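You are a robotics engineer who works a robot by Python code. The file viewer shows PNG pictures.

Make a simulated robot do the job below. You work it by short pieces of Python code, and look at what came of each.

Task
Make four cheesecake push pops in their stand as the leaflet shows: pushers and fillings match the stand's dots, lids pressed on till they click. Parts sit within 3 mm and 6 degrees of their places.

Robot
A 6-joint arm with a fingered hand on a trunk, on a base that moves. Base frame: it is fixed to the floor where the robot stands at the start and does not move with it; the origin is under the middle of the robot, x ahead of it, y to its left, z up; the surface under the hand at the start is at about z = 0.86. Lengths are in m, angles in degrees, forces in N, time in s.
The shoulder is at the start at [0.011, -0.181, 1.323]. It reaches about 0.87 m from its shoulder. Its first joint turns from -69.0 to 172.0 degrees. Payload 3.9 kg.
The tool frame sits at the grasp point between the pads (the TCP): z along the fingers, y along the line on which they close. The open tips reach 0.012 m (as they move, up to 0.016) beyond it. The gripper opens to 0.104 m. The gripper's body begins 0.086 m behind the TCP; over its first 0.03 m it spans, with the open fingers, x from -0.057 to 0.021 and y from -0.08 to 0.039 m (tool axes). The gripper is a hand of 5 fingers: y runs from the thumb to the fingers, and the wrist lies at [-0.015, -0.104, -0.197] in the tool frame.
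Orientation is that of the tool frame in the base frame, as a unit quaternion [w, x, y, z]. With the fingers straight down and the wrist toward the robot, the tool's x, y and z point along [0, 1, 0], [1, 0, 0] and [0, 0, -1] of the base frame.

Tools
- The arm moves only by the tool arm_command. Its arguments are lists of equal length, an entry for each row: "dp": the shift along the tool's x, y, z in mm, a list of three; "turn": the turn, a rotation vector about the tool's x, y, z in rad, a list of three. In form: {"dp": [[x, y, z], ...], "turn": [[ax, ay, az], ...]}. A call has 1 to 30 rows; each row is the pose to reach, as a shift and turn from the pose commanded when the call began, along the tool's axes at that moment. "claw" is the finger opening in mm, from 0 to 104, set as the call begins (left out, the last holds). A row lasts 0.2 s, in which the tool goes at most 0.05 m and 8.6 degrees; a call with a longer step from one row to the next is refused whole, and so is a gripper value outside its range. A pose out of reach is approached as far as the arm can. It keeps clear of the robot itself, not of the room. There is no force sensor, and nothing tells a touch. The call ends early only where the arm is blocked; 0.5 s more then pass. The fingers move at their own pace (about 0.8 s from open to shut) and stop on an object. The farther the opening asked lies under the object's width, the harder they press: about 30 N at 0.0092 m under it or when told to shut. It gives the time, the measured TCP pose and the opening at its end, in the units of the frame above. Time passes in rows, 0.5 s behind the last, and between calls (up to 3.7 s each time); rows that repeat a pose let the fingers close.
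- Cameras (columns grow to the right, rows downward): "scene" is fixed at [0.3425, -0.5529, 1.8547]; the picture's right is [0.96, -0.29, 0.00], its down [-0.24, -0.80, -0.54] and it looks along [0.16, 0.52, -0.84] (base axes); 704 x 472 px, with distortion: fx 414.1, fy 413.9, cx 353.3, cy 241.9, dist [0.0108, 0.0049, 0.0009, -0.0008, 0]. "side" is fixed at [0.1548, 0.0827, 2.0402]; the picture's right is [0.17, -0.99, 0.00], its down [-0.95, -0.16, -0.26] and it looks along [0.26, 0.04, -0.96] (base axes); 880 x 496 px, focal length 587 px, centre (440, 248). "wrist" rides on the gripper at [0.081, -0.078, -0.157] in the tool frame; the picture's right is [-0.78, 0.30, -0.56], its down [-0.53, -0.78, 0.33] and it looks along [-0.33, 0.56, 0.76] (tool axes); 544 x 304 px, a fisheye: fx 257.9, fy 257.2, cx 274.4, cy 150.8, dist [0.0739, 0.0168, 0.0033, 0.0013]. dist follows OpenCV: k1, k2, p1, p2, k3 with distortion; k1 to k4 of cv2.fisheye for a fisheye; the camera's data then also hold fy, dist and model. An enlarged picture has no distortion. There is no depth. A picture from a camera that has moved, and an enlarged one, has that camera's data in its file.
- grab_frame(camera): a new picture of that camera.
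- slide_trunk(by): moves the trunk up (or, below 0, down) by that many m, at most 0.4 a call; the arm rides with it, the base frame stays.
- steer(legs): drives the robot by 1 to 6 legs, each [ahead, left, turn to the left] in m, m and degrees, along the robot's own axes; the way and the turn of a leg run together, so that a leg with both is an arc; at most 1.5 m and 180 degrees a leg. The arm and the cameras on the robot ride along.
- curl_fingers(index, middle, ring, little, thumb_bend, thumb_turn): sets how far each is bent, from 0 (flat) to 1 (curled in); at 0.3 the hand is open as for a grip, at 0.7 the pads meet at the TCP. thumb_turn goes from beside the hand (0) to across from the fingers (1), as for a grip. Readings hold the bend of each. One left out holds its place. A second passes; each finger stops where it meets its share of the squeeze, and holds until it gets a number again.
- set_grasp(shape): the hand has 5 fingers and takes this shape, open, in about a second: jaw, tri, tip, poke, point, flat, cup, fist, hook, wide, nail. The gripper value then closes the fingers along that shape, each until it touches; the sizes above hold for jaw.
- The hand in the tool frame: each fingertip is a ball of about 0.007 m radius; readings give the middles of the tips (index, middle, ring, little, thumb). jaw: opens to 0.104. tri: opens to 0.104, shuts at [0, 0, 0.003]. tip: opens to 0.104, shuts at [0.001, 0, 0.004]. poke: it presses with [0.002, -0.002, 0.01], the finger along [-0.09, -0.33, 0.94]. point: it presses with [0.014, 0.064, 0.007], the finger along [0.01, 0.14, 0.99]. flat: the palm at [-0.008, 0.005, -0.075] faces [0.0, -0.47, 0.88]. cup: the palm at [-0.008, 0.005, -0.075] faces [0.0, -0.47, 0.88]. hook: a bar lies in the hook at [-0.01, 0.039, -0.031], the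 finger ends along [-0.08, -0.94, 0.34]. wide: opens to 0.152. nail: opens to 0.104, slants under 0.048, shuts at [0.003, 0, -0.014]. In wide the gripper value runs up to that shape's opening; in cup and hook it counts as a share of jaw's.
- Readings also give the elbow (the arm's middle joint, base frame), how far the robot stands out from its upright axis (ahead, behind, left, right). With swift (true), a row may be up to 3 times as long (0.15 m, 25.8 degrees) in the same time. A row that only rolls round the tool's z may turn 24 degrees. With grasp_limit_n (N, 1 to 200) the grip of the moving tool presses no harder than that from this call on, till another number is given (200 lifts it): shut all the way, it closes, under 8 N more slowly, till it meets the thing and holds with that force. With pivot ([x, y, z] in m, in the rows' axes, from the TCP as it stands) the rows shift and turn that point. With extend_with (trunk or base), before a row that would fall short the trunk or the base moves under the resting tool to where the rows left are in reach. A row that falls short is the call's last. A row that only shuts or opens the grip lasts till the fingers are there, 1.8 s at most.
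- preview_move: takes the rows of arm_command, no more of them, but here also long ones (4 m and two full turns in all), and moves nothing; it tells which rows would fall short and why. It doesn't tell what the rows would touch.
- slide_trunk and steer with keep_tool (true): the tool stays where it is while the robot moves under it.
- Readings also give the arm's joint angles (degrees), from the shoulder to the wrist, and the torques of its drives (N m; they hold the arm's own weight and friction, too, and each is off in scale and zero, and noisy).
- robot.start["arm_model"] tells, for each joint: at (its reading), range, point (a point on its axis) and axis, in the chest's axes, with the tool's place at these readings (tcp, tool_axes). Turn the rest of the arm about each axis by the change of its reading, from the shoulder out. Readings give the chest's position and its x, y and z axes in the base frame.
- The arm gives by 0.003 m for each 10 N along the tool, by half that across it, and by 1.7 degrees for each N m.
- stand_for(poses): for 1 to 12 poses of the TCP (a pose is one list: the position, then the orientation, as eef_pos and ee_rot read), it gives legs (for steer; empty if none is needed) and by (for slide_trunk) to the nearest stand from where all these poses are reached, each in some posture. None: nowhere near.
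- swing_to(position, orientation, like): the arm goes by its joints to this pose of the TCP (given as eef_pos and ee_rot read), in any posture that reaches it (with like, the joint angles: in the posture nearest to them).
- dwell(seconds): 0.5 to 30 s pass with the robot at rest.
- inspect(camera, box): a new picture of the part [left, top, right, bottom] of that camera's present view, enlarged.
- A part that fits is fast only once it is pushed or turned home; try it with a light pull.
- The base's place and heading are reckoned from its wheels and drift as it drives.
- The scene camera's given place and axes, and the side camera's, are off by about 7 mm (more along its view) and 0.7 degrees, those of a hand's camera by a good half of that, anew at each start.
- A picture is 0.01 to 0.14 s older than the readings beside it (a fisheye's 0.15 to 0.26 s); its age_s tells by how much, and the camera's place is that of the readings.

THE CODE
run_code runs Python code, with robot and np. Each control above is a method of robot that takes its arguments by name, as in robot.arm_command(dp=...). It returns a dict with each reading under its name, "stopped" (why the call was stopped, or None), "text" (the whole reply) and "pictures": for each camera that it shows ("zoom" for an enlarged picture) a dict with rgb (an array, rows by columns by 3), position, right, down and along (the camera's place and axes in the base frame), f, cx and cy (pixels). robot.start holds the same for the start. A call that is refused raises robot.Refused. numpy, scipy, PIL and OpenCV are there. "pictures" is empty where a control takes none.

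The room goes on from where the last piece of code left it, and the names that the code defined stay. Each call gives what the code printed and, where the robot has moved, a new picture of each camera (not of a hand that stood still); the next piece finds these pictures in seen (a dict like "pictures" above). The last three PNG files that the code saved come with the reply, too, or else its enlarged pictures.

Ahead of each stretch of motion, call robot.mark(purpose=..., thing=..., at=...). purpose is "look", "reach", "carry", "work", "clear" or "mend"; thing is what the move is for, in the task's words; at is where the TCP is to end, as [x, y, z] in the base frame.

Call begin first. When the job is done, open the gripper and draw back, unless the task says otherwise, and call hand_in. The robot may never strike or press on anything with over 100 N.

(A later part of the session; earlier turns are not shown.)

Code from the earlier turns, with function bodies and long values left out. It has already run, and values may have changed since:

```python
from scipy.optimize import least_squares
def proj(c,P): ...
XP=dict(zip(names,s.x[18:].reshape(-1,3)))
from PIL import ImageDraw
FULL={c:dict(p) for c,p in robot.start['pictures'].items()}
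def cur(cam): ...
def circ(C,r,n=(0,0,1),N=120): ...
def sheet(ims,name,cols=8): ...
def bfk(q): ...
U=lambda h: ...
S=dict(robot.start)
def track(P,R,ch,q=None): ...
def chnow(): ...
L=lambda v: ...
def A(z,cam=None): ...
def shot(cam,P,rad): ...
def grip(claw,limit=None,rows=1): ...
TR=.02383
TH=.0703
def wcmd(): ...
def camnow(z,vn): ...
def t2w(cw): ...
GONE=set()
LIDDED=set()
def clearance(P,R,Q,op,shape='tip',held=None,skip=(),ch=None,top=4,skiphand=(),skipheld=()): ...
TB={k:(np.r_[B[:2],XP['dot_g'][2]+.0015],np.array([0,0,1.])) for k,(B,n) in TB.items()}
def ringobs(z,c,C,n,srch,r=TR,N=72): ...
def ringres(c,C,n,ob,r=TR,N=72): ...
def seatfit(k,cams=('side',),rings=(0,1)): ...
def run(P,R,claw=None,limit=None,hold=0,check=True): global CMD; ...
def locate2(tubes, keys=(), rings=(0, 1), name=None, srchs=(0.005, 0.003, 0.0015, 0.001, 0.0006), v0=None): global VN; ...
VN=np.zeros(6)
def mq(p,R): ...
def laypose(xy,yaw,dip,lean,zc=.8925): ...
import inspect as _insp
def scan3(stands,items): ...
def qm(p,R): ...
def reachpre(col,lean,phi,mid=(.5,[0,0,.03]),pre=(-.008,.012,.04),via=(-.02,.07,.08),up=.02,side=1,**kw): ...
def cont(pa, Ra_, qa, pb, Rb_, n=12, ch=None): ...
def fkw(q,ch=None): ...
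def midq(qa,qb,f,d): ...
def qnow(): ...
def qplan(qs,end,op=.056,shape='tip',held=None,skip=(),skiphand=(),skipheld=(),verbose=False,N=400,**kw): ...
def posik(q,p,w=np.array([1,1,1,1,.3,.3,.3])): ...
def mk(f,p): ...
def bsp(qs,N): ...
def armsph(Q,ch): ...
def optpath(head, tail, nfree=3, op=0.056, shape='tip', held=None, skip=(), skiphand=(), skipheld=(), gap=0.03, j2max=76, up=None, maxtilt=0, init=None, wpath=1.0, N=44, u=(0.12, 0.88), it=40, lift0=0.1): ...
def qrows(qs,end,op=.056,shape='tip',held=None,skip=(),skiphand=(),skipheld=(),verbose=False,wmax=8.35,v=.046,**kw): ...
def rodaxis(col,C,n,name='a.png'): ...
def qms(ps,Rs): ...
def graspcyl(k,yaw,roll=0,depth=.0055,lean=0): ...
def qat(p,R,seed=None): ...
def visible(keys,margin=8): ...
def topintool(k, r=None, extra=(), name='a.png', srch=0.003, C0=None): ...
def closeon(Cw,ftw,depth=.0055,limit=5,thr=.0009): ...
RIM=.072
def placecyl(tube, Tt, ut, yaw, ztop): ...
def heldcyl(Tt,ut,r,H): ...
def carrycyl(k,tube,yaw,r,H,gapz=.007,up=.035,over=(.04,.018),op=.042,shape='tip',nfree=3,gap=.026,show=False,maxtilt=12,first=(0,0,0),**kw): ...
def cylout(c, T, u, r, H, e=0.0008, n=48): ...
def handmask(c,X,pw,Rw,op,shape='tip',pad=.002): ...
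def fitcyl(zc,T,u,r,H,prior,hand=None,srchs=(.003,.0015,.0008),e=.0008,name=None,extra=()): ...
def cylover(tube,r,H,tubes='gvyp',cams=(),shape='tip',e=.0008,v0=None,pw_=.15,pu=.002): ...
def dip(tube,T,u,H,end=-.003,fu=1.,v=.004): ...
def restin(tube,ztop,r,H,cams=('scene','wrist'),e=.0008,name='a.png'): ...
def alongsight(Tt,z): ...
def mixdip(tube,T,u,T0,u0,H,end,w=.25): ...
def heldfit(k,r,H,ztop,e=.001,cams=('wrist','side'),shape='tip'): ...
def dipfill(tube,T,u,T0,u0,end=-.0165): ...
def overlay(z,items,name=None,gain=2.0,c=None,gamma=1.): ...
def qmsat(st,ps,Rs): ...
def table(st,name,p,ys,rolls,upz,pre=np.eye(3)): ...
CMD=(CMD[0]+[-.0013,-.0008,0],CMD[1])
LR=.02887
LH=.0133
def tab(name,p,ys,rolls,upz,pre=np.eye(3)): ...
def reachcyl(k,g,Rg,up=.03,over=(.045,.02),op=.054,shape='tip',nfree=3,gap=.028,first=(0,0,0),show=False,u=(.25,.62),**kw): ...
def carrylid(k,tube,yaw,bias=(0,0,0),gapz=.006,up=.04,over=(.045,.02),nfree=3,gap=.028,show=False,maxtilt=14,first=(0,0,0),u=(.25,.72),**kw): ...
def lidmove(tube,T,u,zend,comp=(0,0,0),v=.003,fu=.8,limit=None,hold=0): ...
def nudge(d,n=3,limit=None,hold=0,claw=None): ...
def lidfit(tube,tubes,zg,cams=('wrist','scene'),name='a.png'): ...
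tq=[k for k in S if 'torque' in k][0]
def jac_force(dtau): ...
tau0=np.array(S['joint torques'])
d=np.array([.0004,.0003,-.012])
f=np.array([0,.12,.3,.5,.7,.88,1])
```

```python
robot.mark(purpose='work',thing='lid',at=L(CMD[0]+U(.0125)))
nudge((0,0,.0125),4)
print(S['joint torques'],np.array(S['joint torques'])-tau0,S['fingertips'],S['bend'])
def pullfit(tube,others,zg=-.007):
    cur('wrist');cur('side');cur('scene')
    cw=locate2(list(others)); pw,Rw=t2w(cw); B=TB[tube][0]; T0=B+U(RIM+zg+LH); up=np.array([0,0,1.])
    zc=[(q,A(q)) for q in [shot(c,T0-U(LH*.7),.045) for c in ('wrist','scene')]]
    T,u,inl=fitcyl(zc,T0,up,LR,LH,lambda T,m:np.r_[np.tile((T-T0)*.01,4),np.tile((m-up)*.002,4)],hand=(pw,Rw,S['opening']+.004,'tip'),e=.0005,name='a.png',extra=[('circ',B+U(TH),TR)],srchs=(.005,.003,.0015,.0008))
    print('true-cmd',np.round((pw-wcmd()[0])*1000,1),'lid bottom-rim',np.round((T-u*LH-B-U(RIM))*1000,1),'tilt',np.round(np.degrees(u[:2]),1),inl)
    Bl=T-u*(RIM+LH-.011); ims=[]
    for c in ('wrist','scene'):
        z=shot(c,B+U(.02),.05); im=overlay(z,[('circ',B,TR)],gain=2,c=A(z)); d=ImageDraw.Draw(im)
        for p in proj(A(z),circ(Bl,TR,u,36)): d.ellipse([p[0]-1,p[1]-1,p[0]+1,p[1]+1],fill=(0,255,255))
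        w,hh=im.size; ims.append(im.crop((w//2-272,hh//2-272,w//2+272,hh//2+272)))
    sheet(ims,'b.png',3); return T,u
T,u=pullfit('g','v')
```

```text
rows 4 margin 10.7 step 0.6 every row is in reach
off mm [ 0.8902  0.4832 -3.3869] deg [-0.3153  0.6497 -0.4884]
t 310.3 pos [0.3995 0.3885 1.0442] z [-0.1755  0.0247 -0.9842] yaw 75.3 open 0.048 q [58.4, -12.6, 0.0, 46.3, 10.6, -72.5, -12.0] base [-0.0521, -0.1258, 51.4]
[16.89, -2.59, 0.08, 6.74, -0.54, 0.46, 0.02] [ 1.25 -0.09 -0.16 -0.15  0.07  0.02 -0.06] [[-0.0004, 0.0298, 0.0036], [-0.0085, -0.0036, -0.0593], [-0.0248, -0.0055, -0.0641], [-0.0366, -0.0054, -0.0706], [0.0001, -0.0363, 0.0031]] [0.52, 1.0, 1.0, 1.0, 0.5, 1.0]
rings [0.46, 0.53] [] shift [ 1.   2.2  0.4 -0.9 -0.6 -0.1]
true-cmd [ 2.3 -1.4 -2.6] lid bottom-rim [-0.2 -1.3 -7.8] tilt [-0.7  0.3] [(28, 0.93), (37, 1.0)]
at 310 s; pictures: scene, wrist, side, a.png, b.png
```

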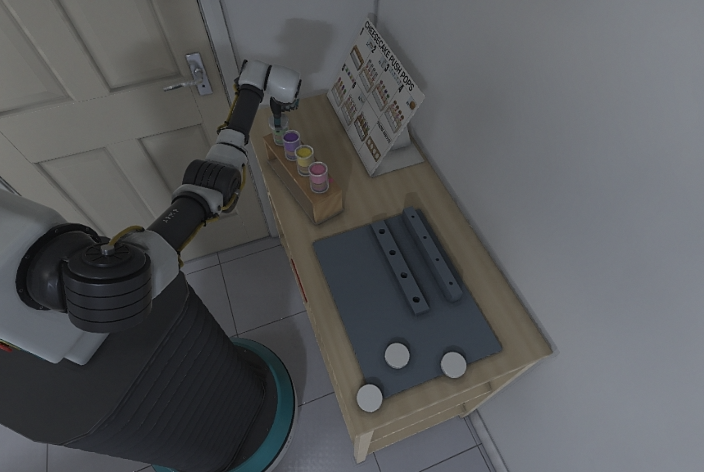

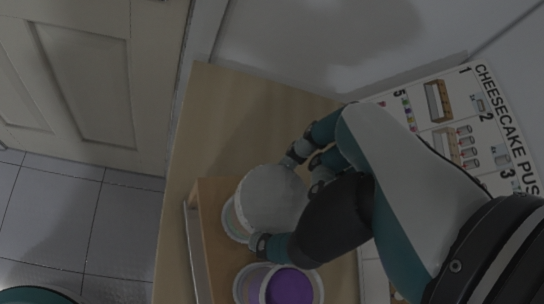

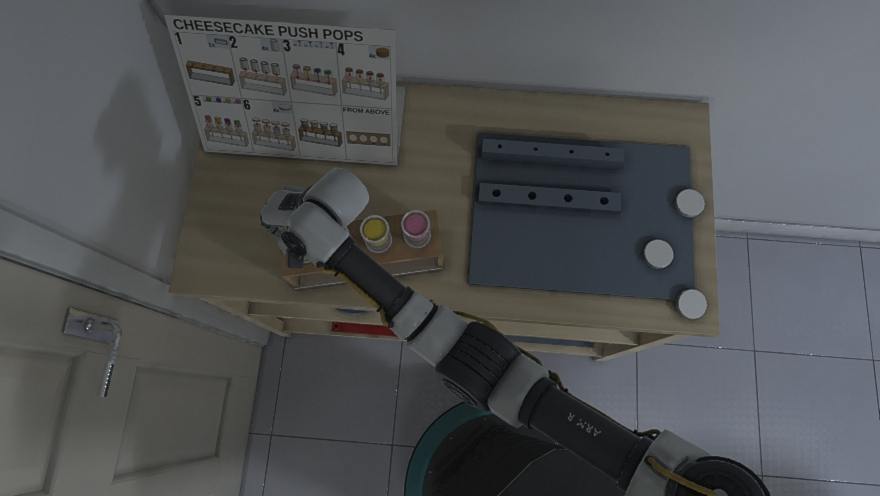

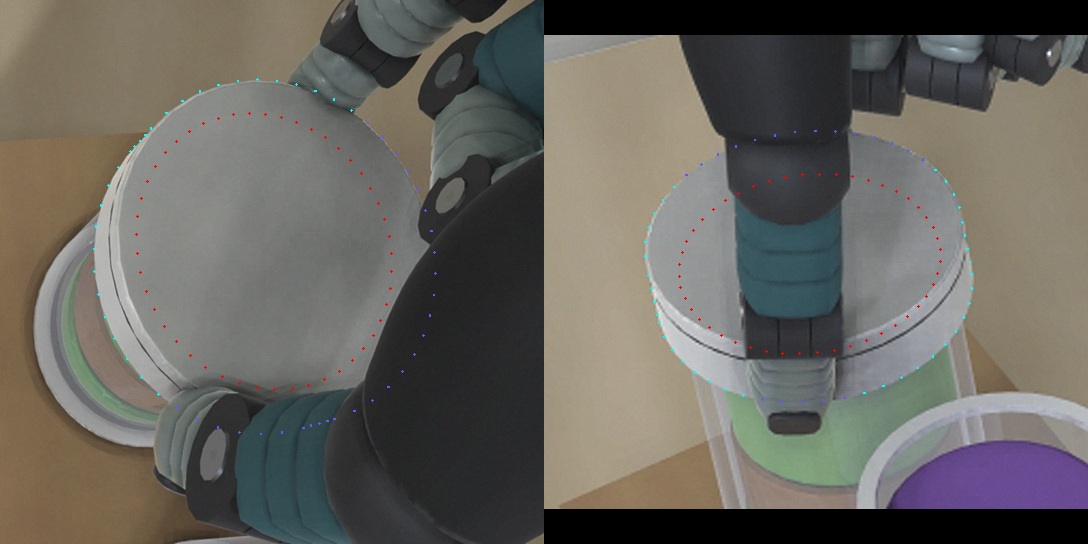

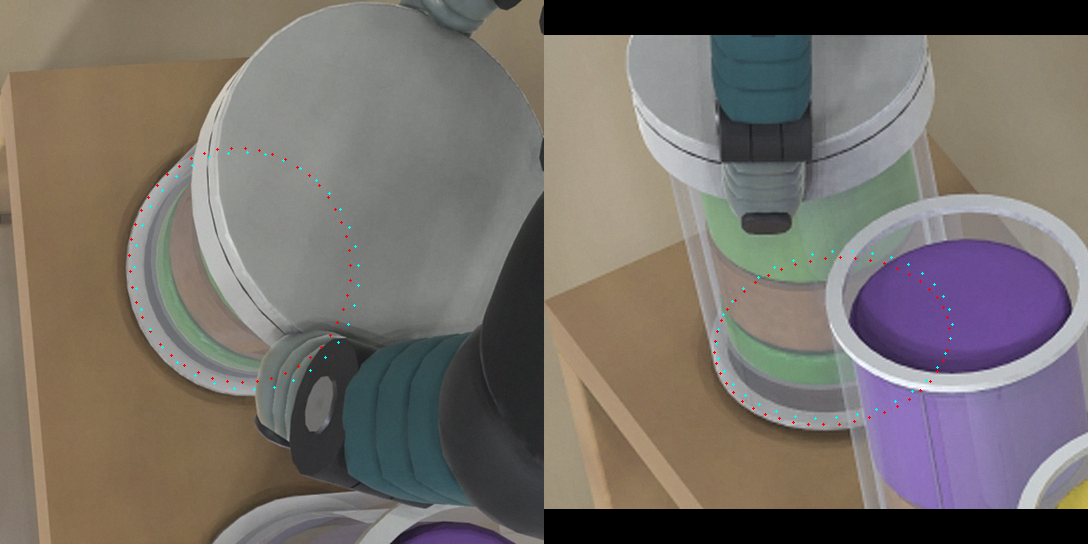

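```python
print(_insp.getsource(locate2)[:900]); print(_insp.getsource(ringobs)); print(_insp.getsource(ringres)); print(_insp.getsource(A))
def footfit(tube,C0,cams=('wrist','scene'),name='a.png',u=np.array([0,0,1.])):
    zs=[shot(c,C0+U(.01),.045) for c in cams]; C=np.array(C0,float)
    for sr in (.003,.0012,.0006):
        ob=[(A(z),ringobs(z,A(z),C,u,sr)) for z in zs]
        s=least_squares(lambda x:np.concatenate([ringres(c,C+x,u,b) for c,b in ob]+[(C+x-C0)*.02]),np.zeros(3),loss='cauchy',f_scale=max(.0002,sr/5),x_scale=.001); C=C+s.x
    inl=[round(float((np.abs(ringres(c,C,u,b))<.0003).sum()/72),2) for c,b in ob]
    print('foot',tube,'- hole xy, - seat z (mm)',np.round(np.r_[(C-XP['h_'+tube])[:2],C[2]-TB[tube][0][2]]*1000,1),inl)
    ims=[]
    for z in zs:
        im=overlay(z,[('circ',C,TR)],gain=2,c=A(z)); w,hh=im.size; ims.append(im.crop((w//2-272,hh//2-272,w//2+272,hh//2+272)))
    sheet(ims,name,3); return C
cw=locate2(['v','y'],name='b.png')
C=footfit('g',TB['g'][0]+U(.002))
```

```text
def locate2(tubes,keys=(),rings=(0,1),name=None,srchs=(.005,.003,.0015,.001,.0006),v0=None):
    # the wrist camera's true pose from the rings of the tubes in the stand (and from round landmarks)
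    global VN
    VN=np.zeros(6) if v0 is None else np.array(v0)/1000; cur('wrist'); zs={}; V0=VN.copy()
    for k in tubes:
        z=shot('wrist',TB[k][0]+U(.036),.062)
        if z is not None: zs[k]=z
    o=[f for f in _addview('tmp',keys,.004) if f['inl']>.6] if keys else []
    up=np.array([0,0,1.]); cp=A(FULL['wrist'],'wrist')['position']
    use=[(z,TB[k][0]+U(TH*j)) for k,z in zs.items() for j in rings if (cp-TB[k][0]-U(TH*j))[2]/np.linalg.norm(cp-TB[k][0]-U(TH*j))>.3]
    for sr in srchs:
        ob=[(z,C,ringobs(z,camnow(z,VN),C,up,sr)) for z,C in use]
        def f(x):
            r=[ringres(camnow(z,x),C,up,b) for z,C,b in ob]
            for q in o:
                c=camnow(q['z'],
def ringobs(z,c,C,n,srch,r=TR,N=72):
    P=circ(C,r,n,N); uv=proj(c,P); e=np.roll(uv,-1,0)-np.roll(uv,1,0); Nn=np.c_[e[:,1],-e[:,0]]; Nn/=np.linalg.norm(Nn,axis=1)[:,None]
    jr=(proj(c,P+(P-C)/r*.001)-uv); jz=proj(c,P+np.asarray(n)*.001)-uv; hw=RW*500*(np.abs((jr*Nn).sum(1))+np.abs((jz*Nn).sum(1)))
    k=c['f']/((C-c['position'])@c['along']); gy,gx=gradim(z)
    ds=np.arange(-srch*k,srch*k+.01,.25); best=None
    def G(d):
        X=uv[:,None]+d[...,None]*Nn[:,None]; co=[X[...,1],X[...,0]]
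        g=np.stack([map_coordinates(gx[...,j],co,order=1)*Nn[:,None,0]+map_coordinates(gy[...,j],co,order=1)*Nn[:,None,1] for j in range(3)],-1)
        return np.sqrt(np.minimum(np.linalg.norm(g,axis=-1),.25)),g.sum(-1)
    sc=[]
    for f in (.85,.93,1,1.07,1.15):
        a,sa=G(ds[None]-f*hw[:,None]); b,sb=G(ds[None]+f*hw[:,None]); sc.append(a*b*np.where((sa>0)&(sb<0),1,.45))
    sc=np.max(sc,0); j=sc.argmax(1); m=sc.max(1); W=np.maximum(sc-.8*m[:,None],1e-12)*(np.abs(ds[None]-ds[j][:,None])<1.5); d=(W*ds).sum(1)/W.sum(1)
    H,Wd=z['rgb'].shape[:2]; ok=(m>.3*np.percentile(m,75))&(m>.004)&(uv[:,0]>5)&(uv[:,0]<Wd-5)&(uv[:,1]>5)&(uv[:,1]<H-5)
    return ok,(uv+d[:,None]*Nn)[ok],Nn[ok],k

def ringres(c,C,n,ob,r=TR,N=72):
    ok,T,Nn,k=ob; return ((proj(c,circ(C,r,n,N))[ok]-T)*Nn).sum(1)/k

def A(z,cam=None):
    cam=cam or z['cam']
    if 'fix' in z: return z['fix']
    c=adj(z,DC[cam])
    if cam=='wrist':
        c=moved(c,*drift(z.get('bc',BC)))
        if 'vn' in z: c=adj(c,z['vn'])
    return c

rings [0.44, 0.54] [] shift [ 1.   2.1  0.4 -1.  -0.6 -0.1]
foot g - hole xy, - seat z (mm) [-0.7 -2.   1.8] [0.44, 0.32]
at 310 s; pictures: b.png, a.png
```

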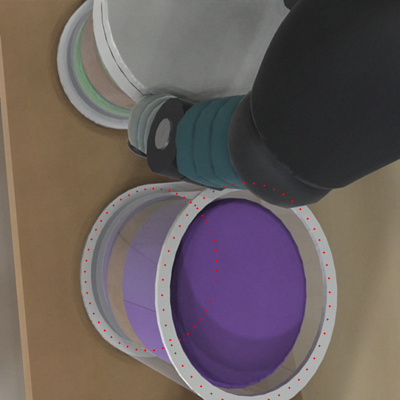

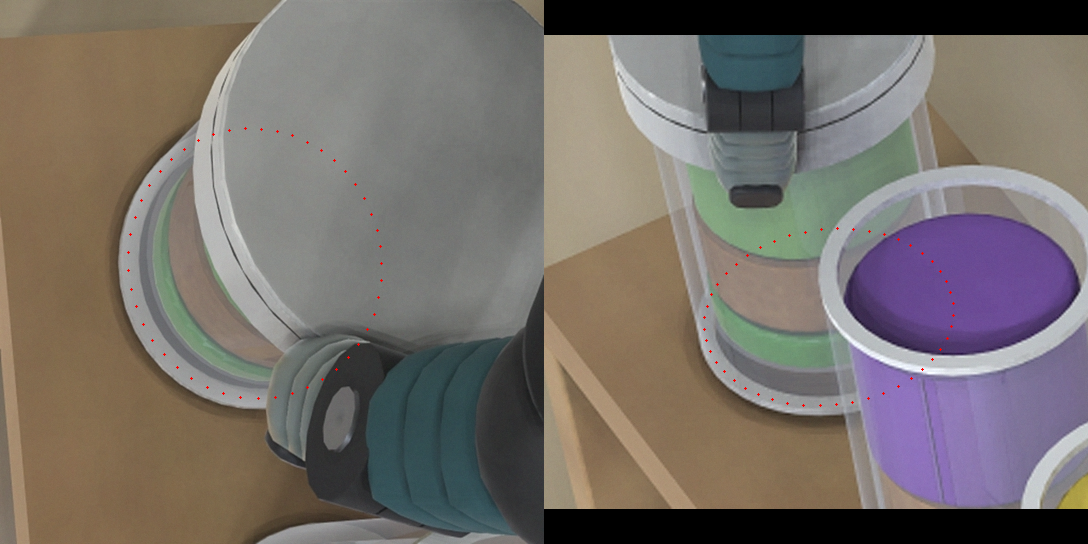

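```python
robot.mark(purpose='carry',thing='green push pop',at=L(CMD[0]+[.001,.0014,-.0045]))
d=np.array([[.0007,.001,-.0004],[.001,.0014,-.002],[.001,.0014,-.004],[.001,.0014,-.0046]])
run(CMD[0]+d,np.array([CMD[1]]*4))
robot.mark(purpose='clear',thing='lid',at=L(CMD[0]))
grip(67); LIDDED.add('g')
cur('wrist');cur('side');cur('scene'); cw=locate2(['v']); C=footfit('g',TB['g'][0],name='c.png')
T,u=pullfit('g','v',-.0105)
```

```text
rows 4 margin 10.5 step 0.5 every row is in reach
off mm [ 0.2902  0.1832 -2.2869] deg [-0.3153  0.6497 -0.4884]
t 311.4 pos [0.3999 0.3896 1.0407] z [-0.1755  0.0247 -0.9842] yaw 75.3 open 0.0475 q [59.1, -12.5, 0.0, 44.4, 10.9, -71.2, -12.3] base [-0.0521, -0.1258, 51.4]
t 312.7 pos [0.3996 0.3896 1.0403] z [-0.1757  0.0229 -0.9842] yaw 75.2 open 0.0679 q [59.1, -12.6, 0.0, 44.3, 10.9, -71.2, -12.3] base [-0.0521, -0.1258, 51.4]
[[-0.0005, 0.0416, 0.0045], [-0.0087, -0.0045, -0.0479], [-0.0249, -0.0072, -0.0575], [-0.0368, -0.0083, -0.0638], [-0.0004, -0.0419, 0.0029]] [0.44, 0.93, 0.96, 0.98, 0.43, 1.0]
rings [0.46, 0.51] [] shift [ 0.8  0.8 -0.5 -0.9 -0.7 -0. ]
foot g - hole xy, - seat z (mm) [-0.9 -0.8 -0.8] [0.44, 0.32]
rings [0.46, 0.54] [] shift [ 0.8  0.8 -0.5 -0.8 -0.7  0. ]
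true-cmd [ 1.8 -0.7 -0.5] lid bottom-rim [  0.6   0.4 -10.8] tilt [ 0.1 -0. ] [(31, 0.94), (37, 1.0)]
at 313 s; pictures: scene, wrist, side, c.png, a.png, b.png
```

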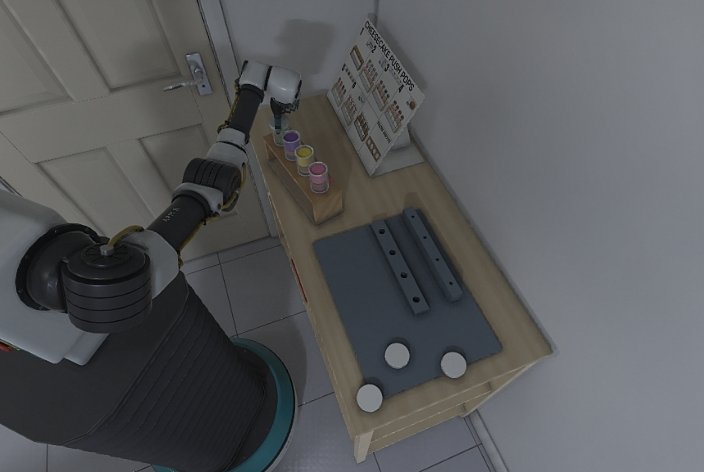

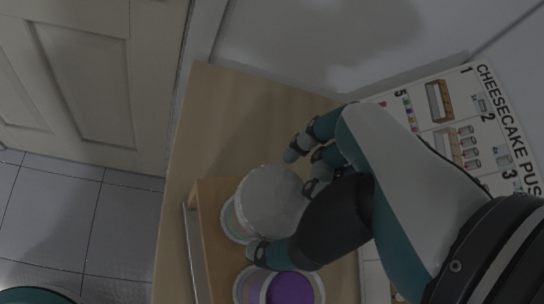

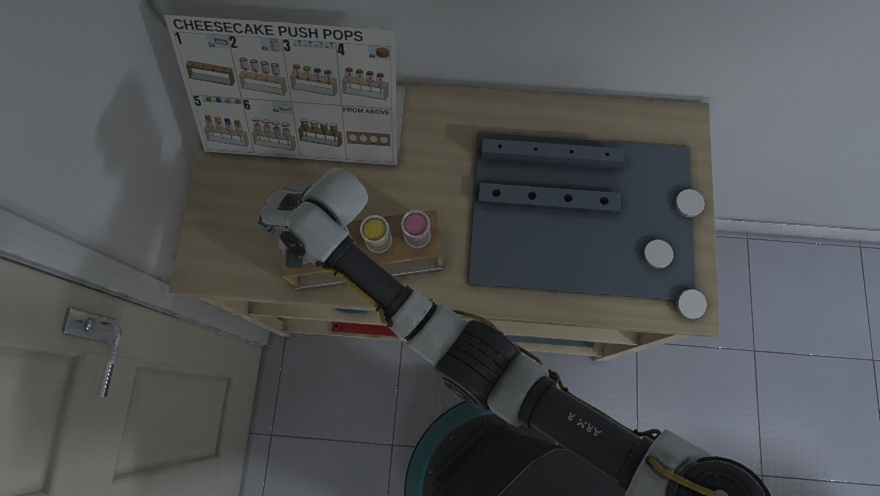

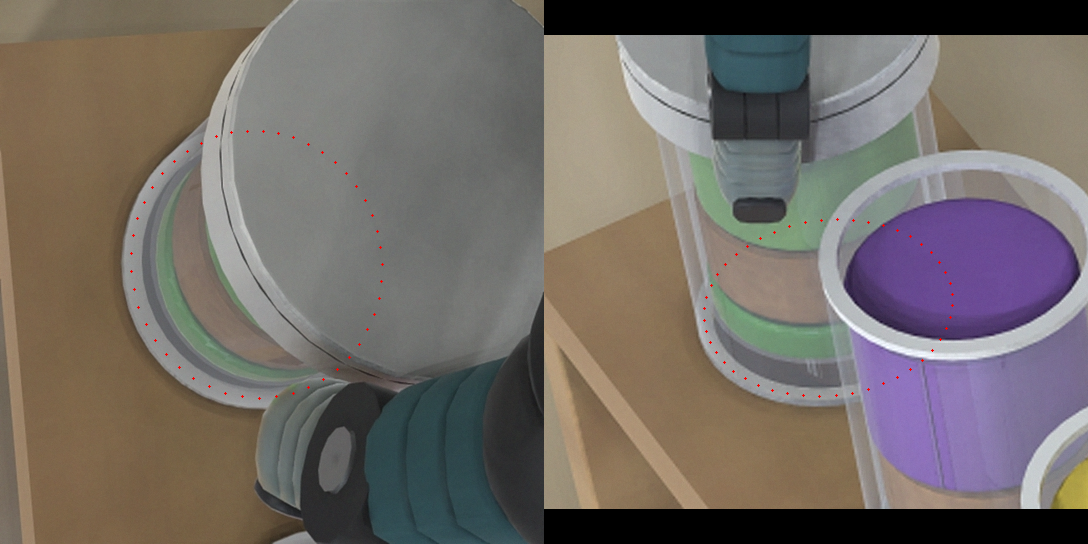

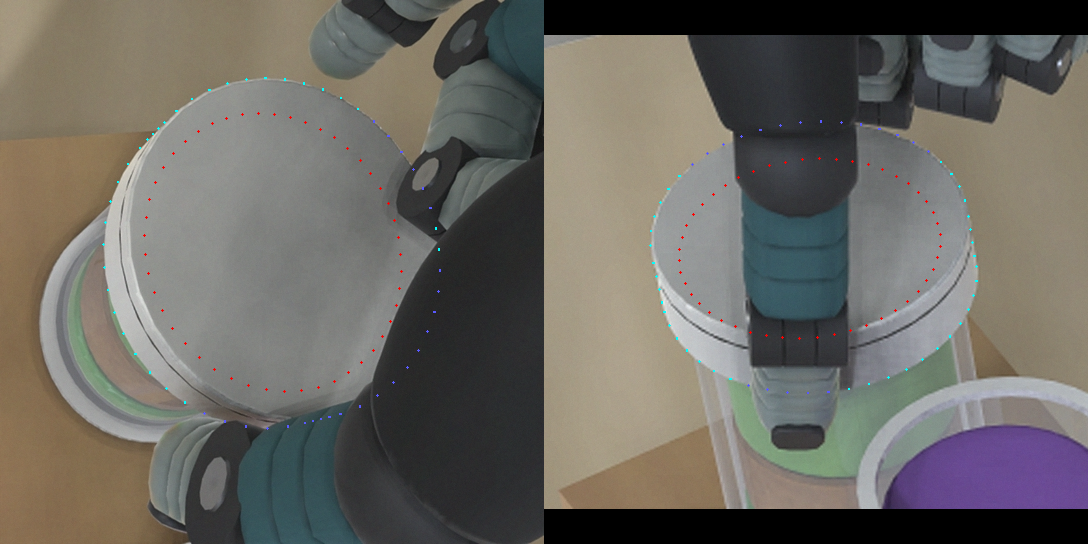

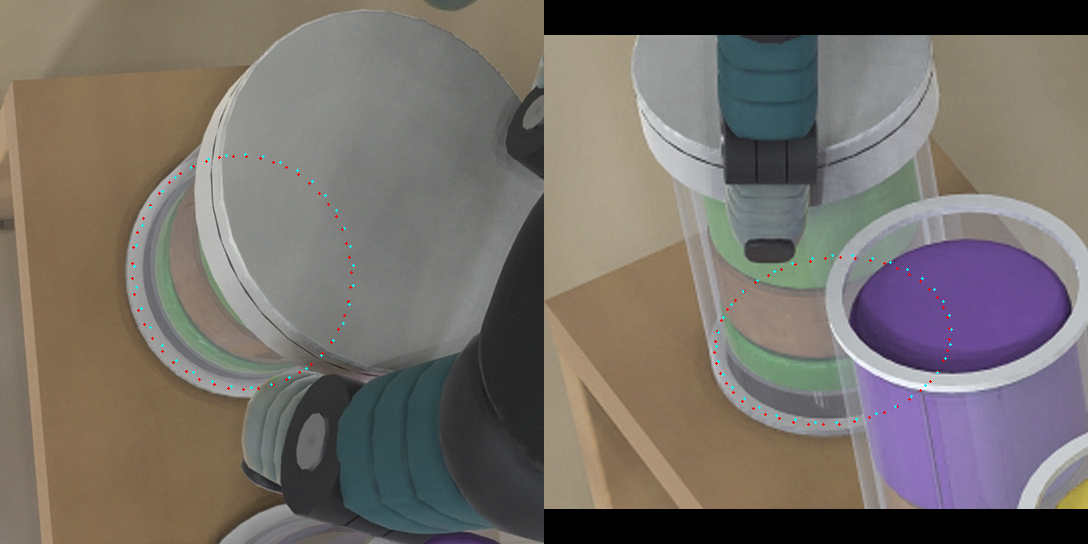

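```python
TB['g']=(np.r_[XP['h_g'][:2]+[-.0009,-.0008],TB['g'][0][2]],np.array([0,0,1.]))
ch=chnow()
g,Rg=graspcyl('lid2',-62,roll=2,depth=.001)
print(g, qat(g,Rg))
P,R=reachcyl('lid2',g+[.005,.003,-.001],Rg,up=.06,over=(.06,.025),op=.074,show=True,gap=.032,u=(.2,.68))
Q,m,dq=track(P,R,chnow(),np.array(S['joint angles'],float)); print(clearance(P[2:-6],R[2:-6],Q[2:-6],.074,top=6))
```

```text
[ 0.6532 -0.3619  0.8867] [ -8.718   54.4551   0.      72.9769  20.3827 -79.0394 109.3074]
rows 27 margin 10.6 step 8.2 j2 max 62 end [ -6.  53.  71.  19. -79. 108.]
  clear [(5, 'hand', 'tray', 'row 26', 'sph 11'), (6, 'hand', 'tube g', 'row 0', 'sph 11'), (8, 'hand', 'lid2', 'row 23', 'sph 11'), (12, 'hand', 'tube v', 'row 0', 'sph 11')]
[[ 400  389 1051   59  -12   47   11  -73  -13]
 [ 404  385 1067   59  -12   49   11  -76  -11]
 [ 416  370 1083   59  -11   53   11  -80   -8]
 [ 434  342 1090   57   -8   59   11  -85   -3]
 [ 456  305 1089   54   -5   65   11  -90    3]
 [ 476  265 1085   51   -1   71   12  -94    9]
 [ 495  224 1080   47    3   77   12  -97   15]
 [ 512  183 1074   44    8   82   13 -100   21]
 [ 529  142 1066   40   12   86   14 -101   28]
 [ 544  101 1057   36   17   90   15 -102   34]
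 [ 559   59 1047   31   22   94   16 -102   40]
 [ 572   17 1037   26   27   96   17 -101   47]
 [ 585  -25 1026   21   33   98   18  -99   54]
 [ 596  -67 1014   15   38  100   19  -98   61]
 [ 606 -108 1000   10   44   99   21  -95   69]
 [ 615 -150  984    4   49   98   23  -93   78]
 [ 623 -191  970   -1   53   96   25  -91   86]
 [ 632 -233  957   -5   57   93   27  -88   94]
 [ 641 -275  946   -9   60   89   28  -86  101]
 [ 649 -314  938  -11   62   85   29  -84  107]
 [ 656 -345  928  -12   61   81   28  -82  110]
 [ 658 -361  910  -10   58   76   24  -81  110]
 [ 658 -362  895   -8   55   73   21  -80  109]
 [ 657 -361  888   -6   54   71   19  -79  108]
 [ 657 -361  886   -6   53   71   19  -79  108]
 [ 657 -361  886   -6   53   71   19  -79  108]
 [ 657 -361  886   -6   53   71   19  -79  108]]
(True, 'every row is in reach')
[(26, 'hand', 'tube g', 'row 0', 'sph 0'), (31, 'hand', 'tube p', 'row 5', 'sph 11'), (32, 'hand', 'tube v', 'row 0', 'sph 11'), (33, 'hand', 'lid2', 'row 18', 'sph 0'), (40, 'hand', 'tube y', 'row 3', 'sph 11'), (48, 'hand', 'tray', 'row 18', 'sph 11')]
at 313 s; pictures: scene, wrist, side
```

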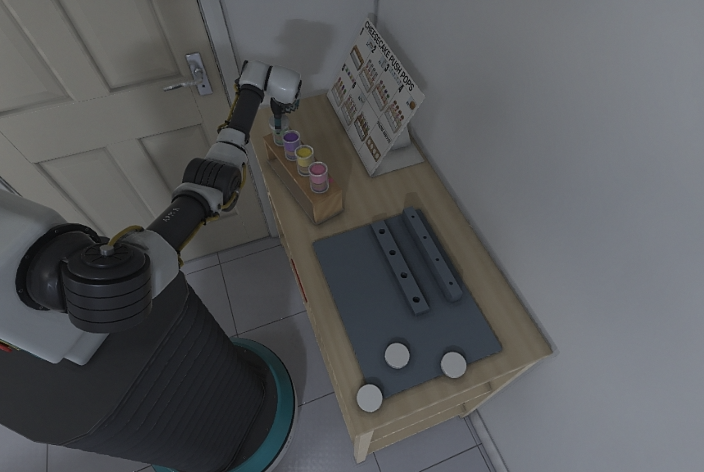

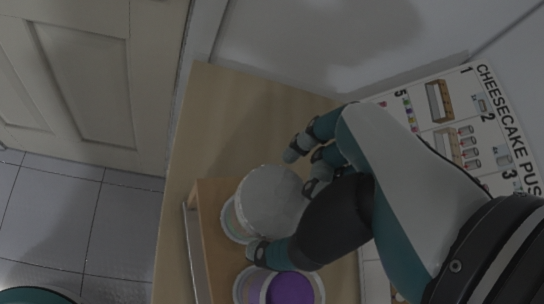

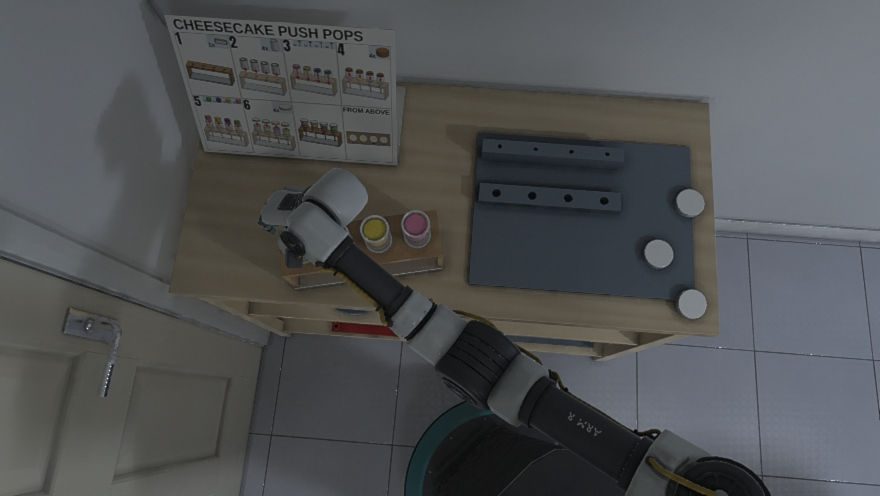

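```python
robot.mark(purpose='reach',thing='lid',at=L(P[-1]))
run(P,R,claw=74,limit=5)
Tt,ut,Cw,ftw=topintool('lid2',LR,srch=.004)
seatfit('g',cams=('side','scene'),rings=(0,)); seatfit('v',cams=('side','scene'))
```

```text
rows 27 margin 10.6 step 8.2 every row is in reach
off mm [-7.7786 -2.6981  0.1602] deg [-0.2898  0.1602 -0.5318]
t 319.1 pos [ 0.6494 -0.3637  0.8859] z [ 0.0282  0.011  -0.9995] yaw -62.7 open 0.0733 q [-9.1, 54.5, 0.0, 74.9, 20.0, -81.3, 110.5] base [-0.0521, -0.1258, 51.4]
located by [] shift [0. 0. 0. 0. 0. 0.] res None
side [-4.   3.9  0. ] 0.35; scene [-4.3 -2.3  0. ] 0.44; wrist [1.3 0.8 0. ] 0.8 dia 57.3 true-cmd [-5.5 -2.3  1.2]
top in tool [ 1.6116 -0.3287  2.6973] tips below top [0.6979 0.7969] mid of tips - centre [-1.2845 -0.9794] tilt [-0.2445  0.3114 -0.6492]
tube g off hole mm [-0.9808 -0.789 ] [0.5, 0.15]
tube v off hole mm [-1.4373 -0.337 ] [0.53, 0.94, 0.19, 0.54]
at 319 s; pictures: scene, wrist, side, a.png
```

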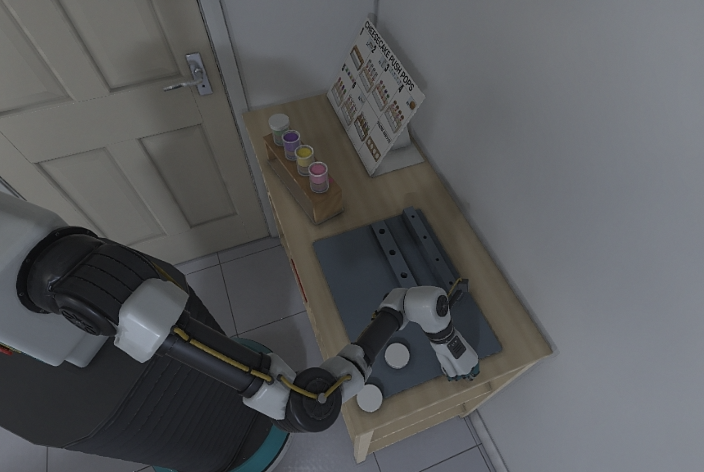

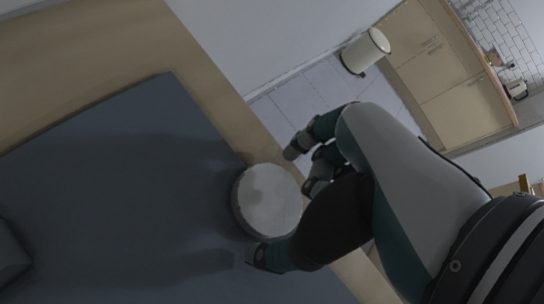

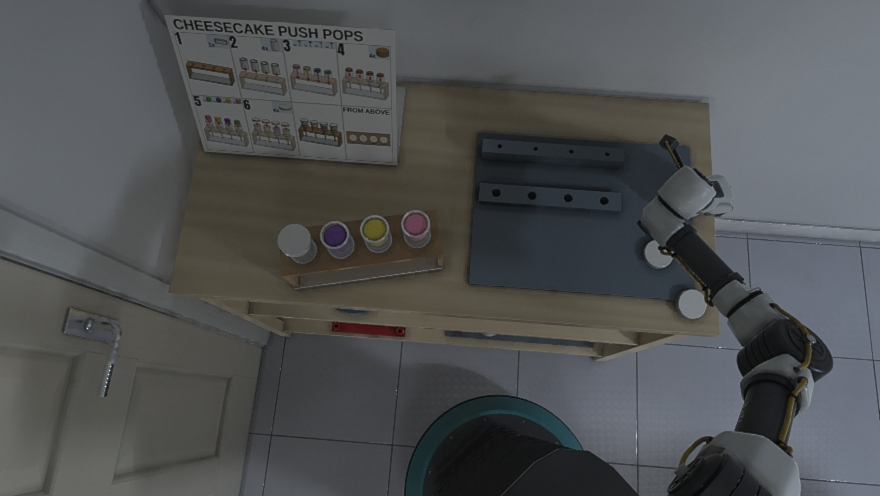

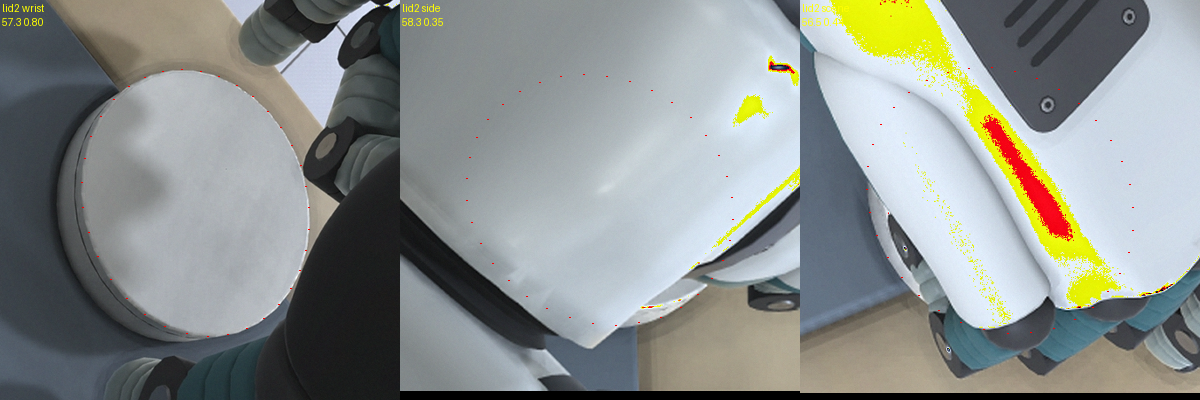

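```python
robot.mark(purpose='reach',thing='lid',at=L(CMD[0]+[.001,.001,-.0045]))
closeon(Cw,ftw,depth=.0052,limit=5)
cur('wrist');cur('side');cur('scene')
Tt,ut,Cw,ftw=topintool('lid2',LR,srch=.003)
pw,Rw=t2w(camnow(FULL['wrist']|{'cam':'wrist'},VN)); up=np.array([0,0,1.])
zc=[(q,A(q)) for q in [shot('wrist',Cw-U(LH/2),.045)]]
T,u,inl=fitcyl(zc,Cw,up,LR,LH,lambda T,m:np.r_[[(T[2]-Cw[2])*.2]*2,np.tile((m-up)*.002,2)],hand=(pw,Rw,S['opening']+.004,'tip'),name='b.png',e=.0005)
print((T-Cw)*1000,np.degrees(u[:2]),inl)
```

```text
correction [ 1.2845  0.9794 -4.4526]
rows 6 margin 35.6 step 0.2 every row is in reach
off mm [-6.7631 -3.1774 -0.7871] deg [-0.2898  0.1602 -0.5318]
t 320.8 pos [ 0.6517 -0.3632  0.8805] z [ 0.0282  0.011  -0.9995] yaw -62.7 open 0.0517 q [-7.8, 53.3, 0.0, 73.4, 18.8, -80.8, 109.6] base [-0.0521, -0.1258, 51.4]
[[0.0001, 0.0312, 0.0047], [-0.0082, -0.0025, -0.0528], [-0.0242, -0.0068, -0.0611], [-0.0354, -0.0066, -0.0673], [0.0004, -0.037, 0.0029]] [0.51, 0.97, 0.99, 1.0, 0.49, 1.0]
located by [] shift [0. 0. 0. 0. 0. 0.] res None
side [-0.6  2.2  0. ] 0.33; scene [-3.2 -2.2  0. ] 0.33; wrist [0.9 3.1 0. ] 0.53 dia 57.0 true-cmd [-5.3 -2.5 -0.1]
top in tool [ 0.8615 -2.4479 -3.076 ] tips below top [7.7534 6.0289] mid of tips - centre [-0.5716  0.2034] tilt [-0.2292  0.2841 -0.6065]
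[-0.4    -0.5338 -0.1578] [ 0.282  -1.3996] [(33, 0.94)]
at 321 s; pictures: scene, wrist, side, a.png, b.png
```

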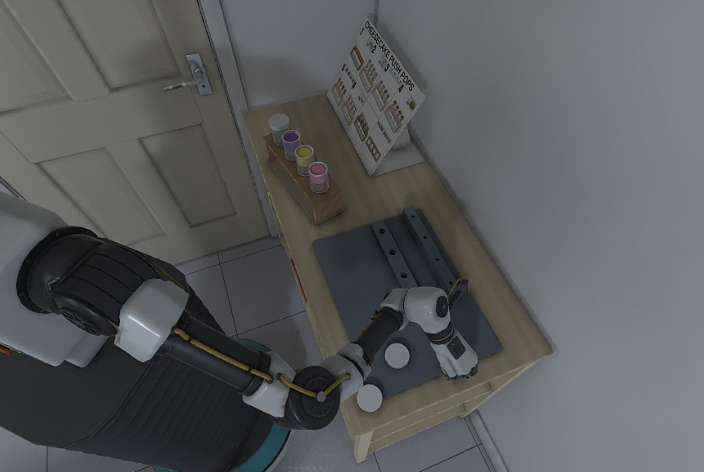

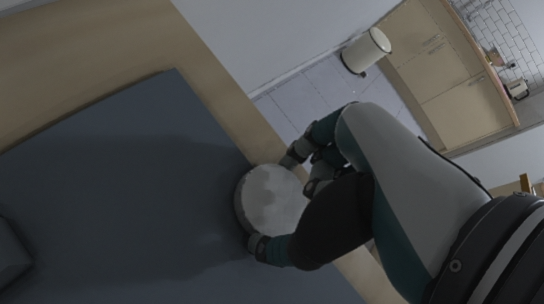

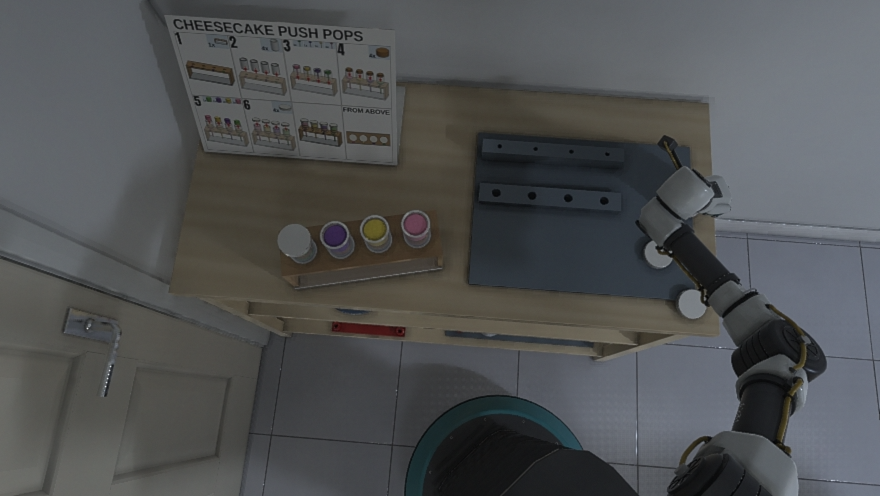

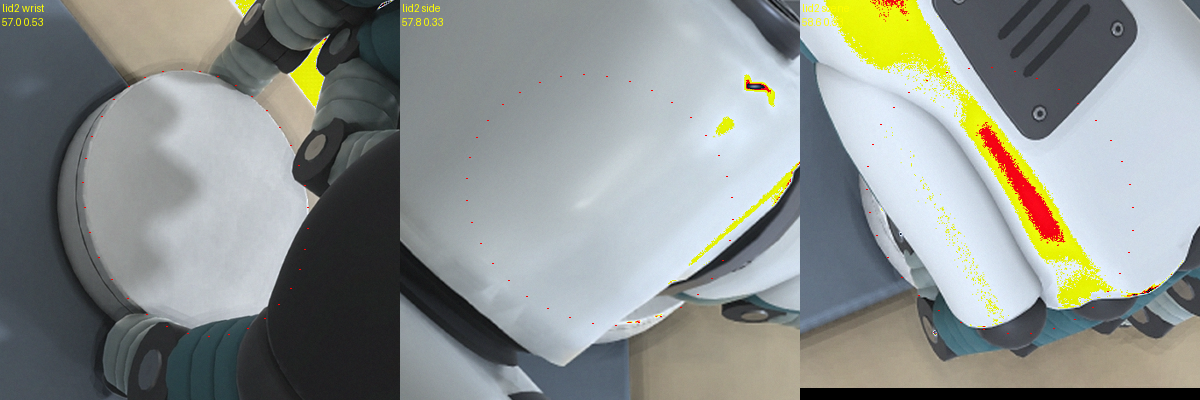

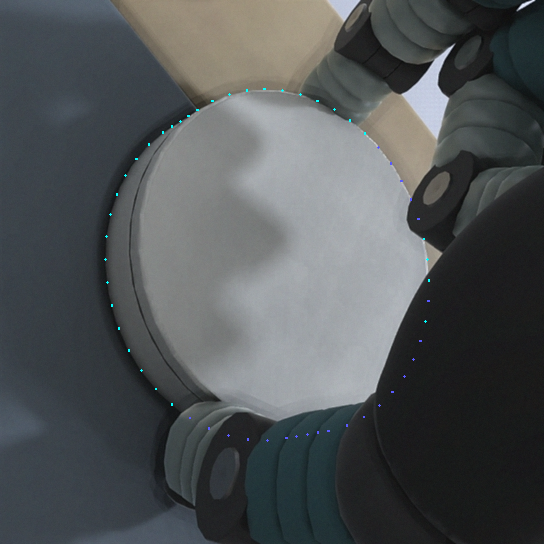

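```python
Tt=Rw.T@((T+Cw)/2-pw); um=(u+up)/2; um/=np.linalg.norm(um); ut=Rw.T@um; print(Tt,ut)
P,R,b=carrylid('lid2','v',75,bias=(.003,0,-.0005),gapz=.0045,show=True)
robot.mark(purpose='carry',thing='lid',at=L(P[-1]))
Q,m,dq=track(P,R,chnow(),np.array(S['joint angles'],float))
held=[tuple(q)+(.003,) for h in (.003,LH-.003) for q in circ(Tt-ut*h,LR-.003,ut,14)]
cl=clearance(P[3:-6],R[3:-6],Q[3:-6],.058,held=held,skip=('lid2',),top=1)
assert cl[0][0]>=18
run(P,R); GONE.add('lid2')
T,u,T0,u0=cylover('v',LR,LH,tubes='vy',cams=('scene',),e=.0005)
```

```text
[ 0.0006 -0.0023 -0.003 ] [ 0.0252  0.0132 -0.9996]
rows 26 margin 11.3 step 8.3 j2 max 57 end [ 46. -12.  72.   4. -83. -17.]
  clear [(6, 'held', 'tube v', 'row 25', 'sph 19'), (8, 'hand', 'tray', 'row 0', 'sph 11'), (8, 'hand', 'tube g', 'row 25', 'sph 0'), (8, 'held', 'tray', 'row 0', 'sph 20')]
[[ 659 -360  889   -6   54   72   19  -80  108]
 [ 659 -356  905   -8   56   75   22  -82  109]
 [ 656 -335  917   -8   57   79   23  -83  106]
 [ 651 -306  925   -7   56   83   22  -85  102]
 [ 644 -269  935   -5   54   87   21  -87   96]
 [ 636 -231  948   -2   52   91   19  -89   89]
 [ 628 -192  962    1   49   94   17  -90   81]
 [ 618 -152  976    5   45   97   15  -92   73]
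 [ 608 -112  990    9   40   99   13  -94   65]
 [ 597  -71 1002   14   36  100   12  -95   57]
 [ 585  -30 1015   18   31  100   11  -96   49]
 [ 572    9 1029   22   26  100   10  -97   42]
 [ 557   48 1045   26   21  100    9  -97   35]
 [ 542   87 1059   30   16   99    9  -97   27]
 [ 527  125 1071   33   11   97    8  -97   20]
 [ 511  165 1078   37    6   93    7  -96   13]
 [ 493  203 1084   40    2   89    6  -94    6]
 [ 473  241 1088   43   -3   85    5  -92   -1]
 [ 453  275 1090   46   -7   80    5  -90   -7]
 [ 436  300 1090   47   -9   76    4  -88  -12]
 [ 423  317 1082   48  -11   74    4  -86  -15]
 [ 420  320 1068   47  -12   72    4  -84  -16]
 [ 420  320 1061   46  -12   72    4  -83  -17]
 [ 420  320 1059   46  -12   72    4  -83  -17]
 [ 420  320 1059   46  -12   72    4  -83  -17]
 [ 420  320 1059   46  -12   72    4  -83  -17]]
  most tilt 9 (True, 'every row is in reach')
  mid [(28, 'held', 'tube p', 'row 12', 'sph 14'), (31, 'hand', 'tube p', 'row 12', 'sph 11'), (35, 'held', 'tube y', 'row 14', 'sph 26'), (36, 'held', 'tube v', 'row 16', 'sph 24'), (37, 'hand', 'tube v', 'row 16', 'sph 0'), (37, 'hand', 'tube y', 'row 16', 'sph 11')]
rows 26 margin 11.3 step 8.3 every row is in reach
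off mm [ 0.0687 -0.6728 -2.272 ] deg [-0.4172  0.5624 -0.4512]
t 326.9 pos [0.4199 0.3195 1.0566] z [-0.0306  0.0123 -0.9995] yaw 74.4 open 0.0517 q [46.1, -11.6, 0.0, 72.2, 3.8, -83.4, -15.9] base [-0.0521, -0.1258, 51.4]
rings [0.46, 0.17, 0.49, 0.65] [] shift [ 2.3 -0.7 -1.3 -0.9  0.   0.4]
true-cmd [ 3.1 -0.4  0.7] | as gripped: bottom-rim [ 0.  -0.4  5.7] tilt [0.6 0.4]
fitted: bottom-rim [-0.7 -0.1  3.9] tilt [ 4.  -1.7] [(34, 0.56), (36, 0.64)] in tool [ 0.3 -2.4 -1.1]
at 327 s; pictures: scene, wrist, side, b.png, a.png
```

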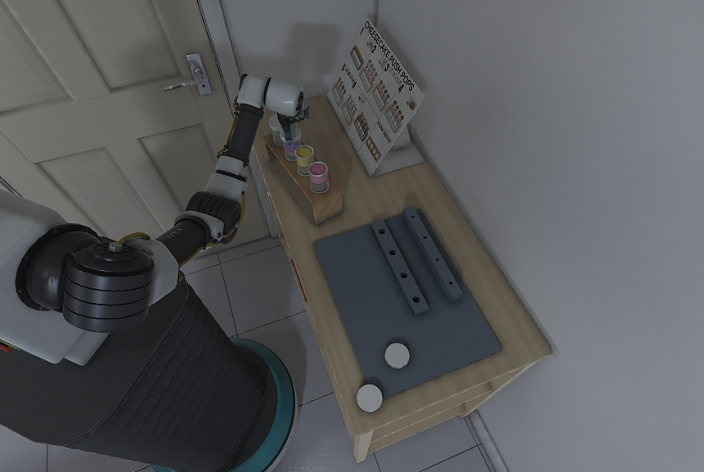

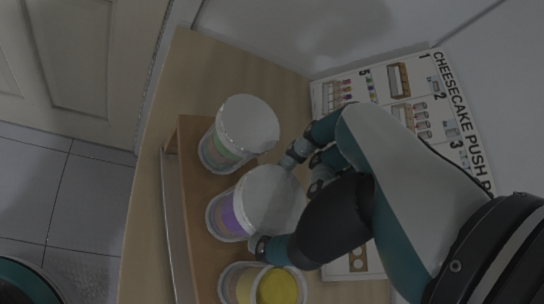

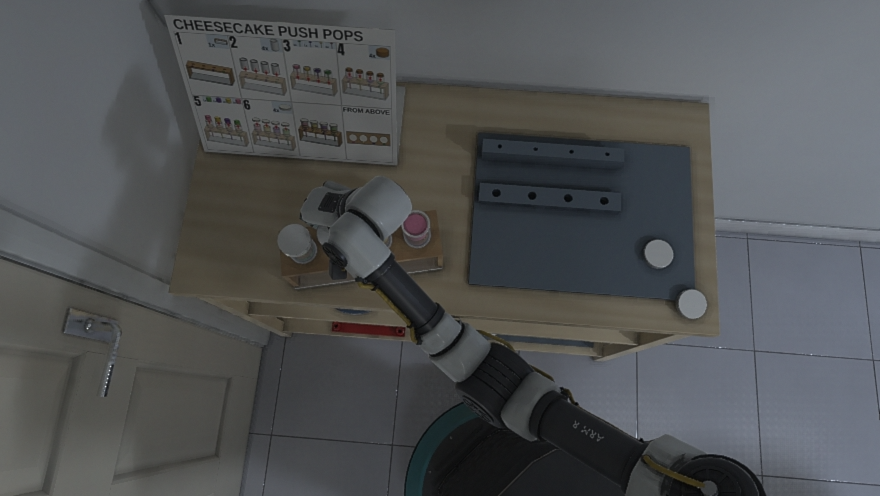

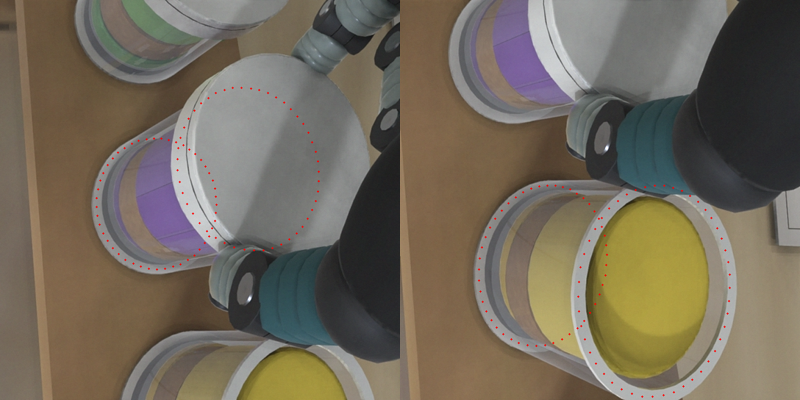

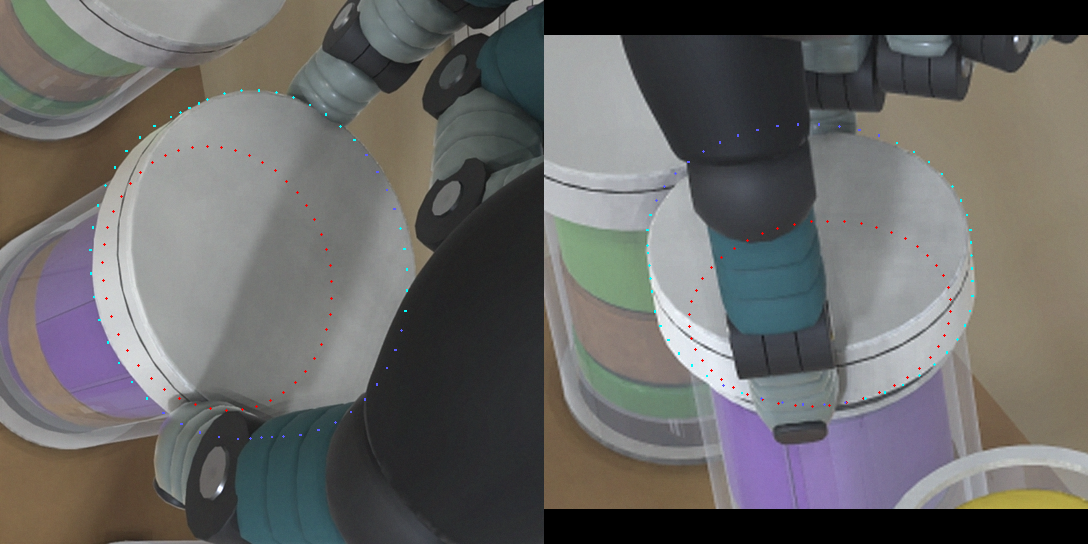

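```python
T,u=lidfit('v','vy',.004)
pw,Rw=t2w(camnow(FULL['wrist']|{'cam':'wrist'},VN)); print(S['fingertips'], Rw.T@u, ut)
```

```text
rings [0.47, 0.14, 0.49, 0.61] [] shift [ 2.3 -0.6 -1.3 -0.6 -0.   0.4]
true-cmd [ 3.1 -0.4  0.7] lid bottom-rim [-0.6  0.   3.6] tilt [ 3.9 -1.5] [(34, 0.56), (36, 0.67)] in tool [ 0.4 -2.2 -0.9] torques [14.04, -2.83, 0.36, 6.47, -0.64, 0.46, 0.04]
[[0.0001, 0.0312, 0.0047], [-0.0077, -0.0017, -0.0575], [-0.0248, -0.005, -0.0641], [-0.0359, -0.0053, -0.0686], [0.0004, -0.037, 0.0029]] [-0.0382 -0.0021 -0.9993] [ 0.0252  0.0132 -0.9996]
at 327 s; pictures: b.png, a.png
```

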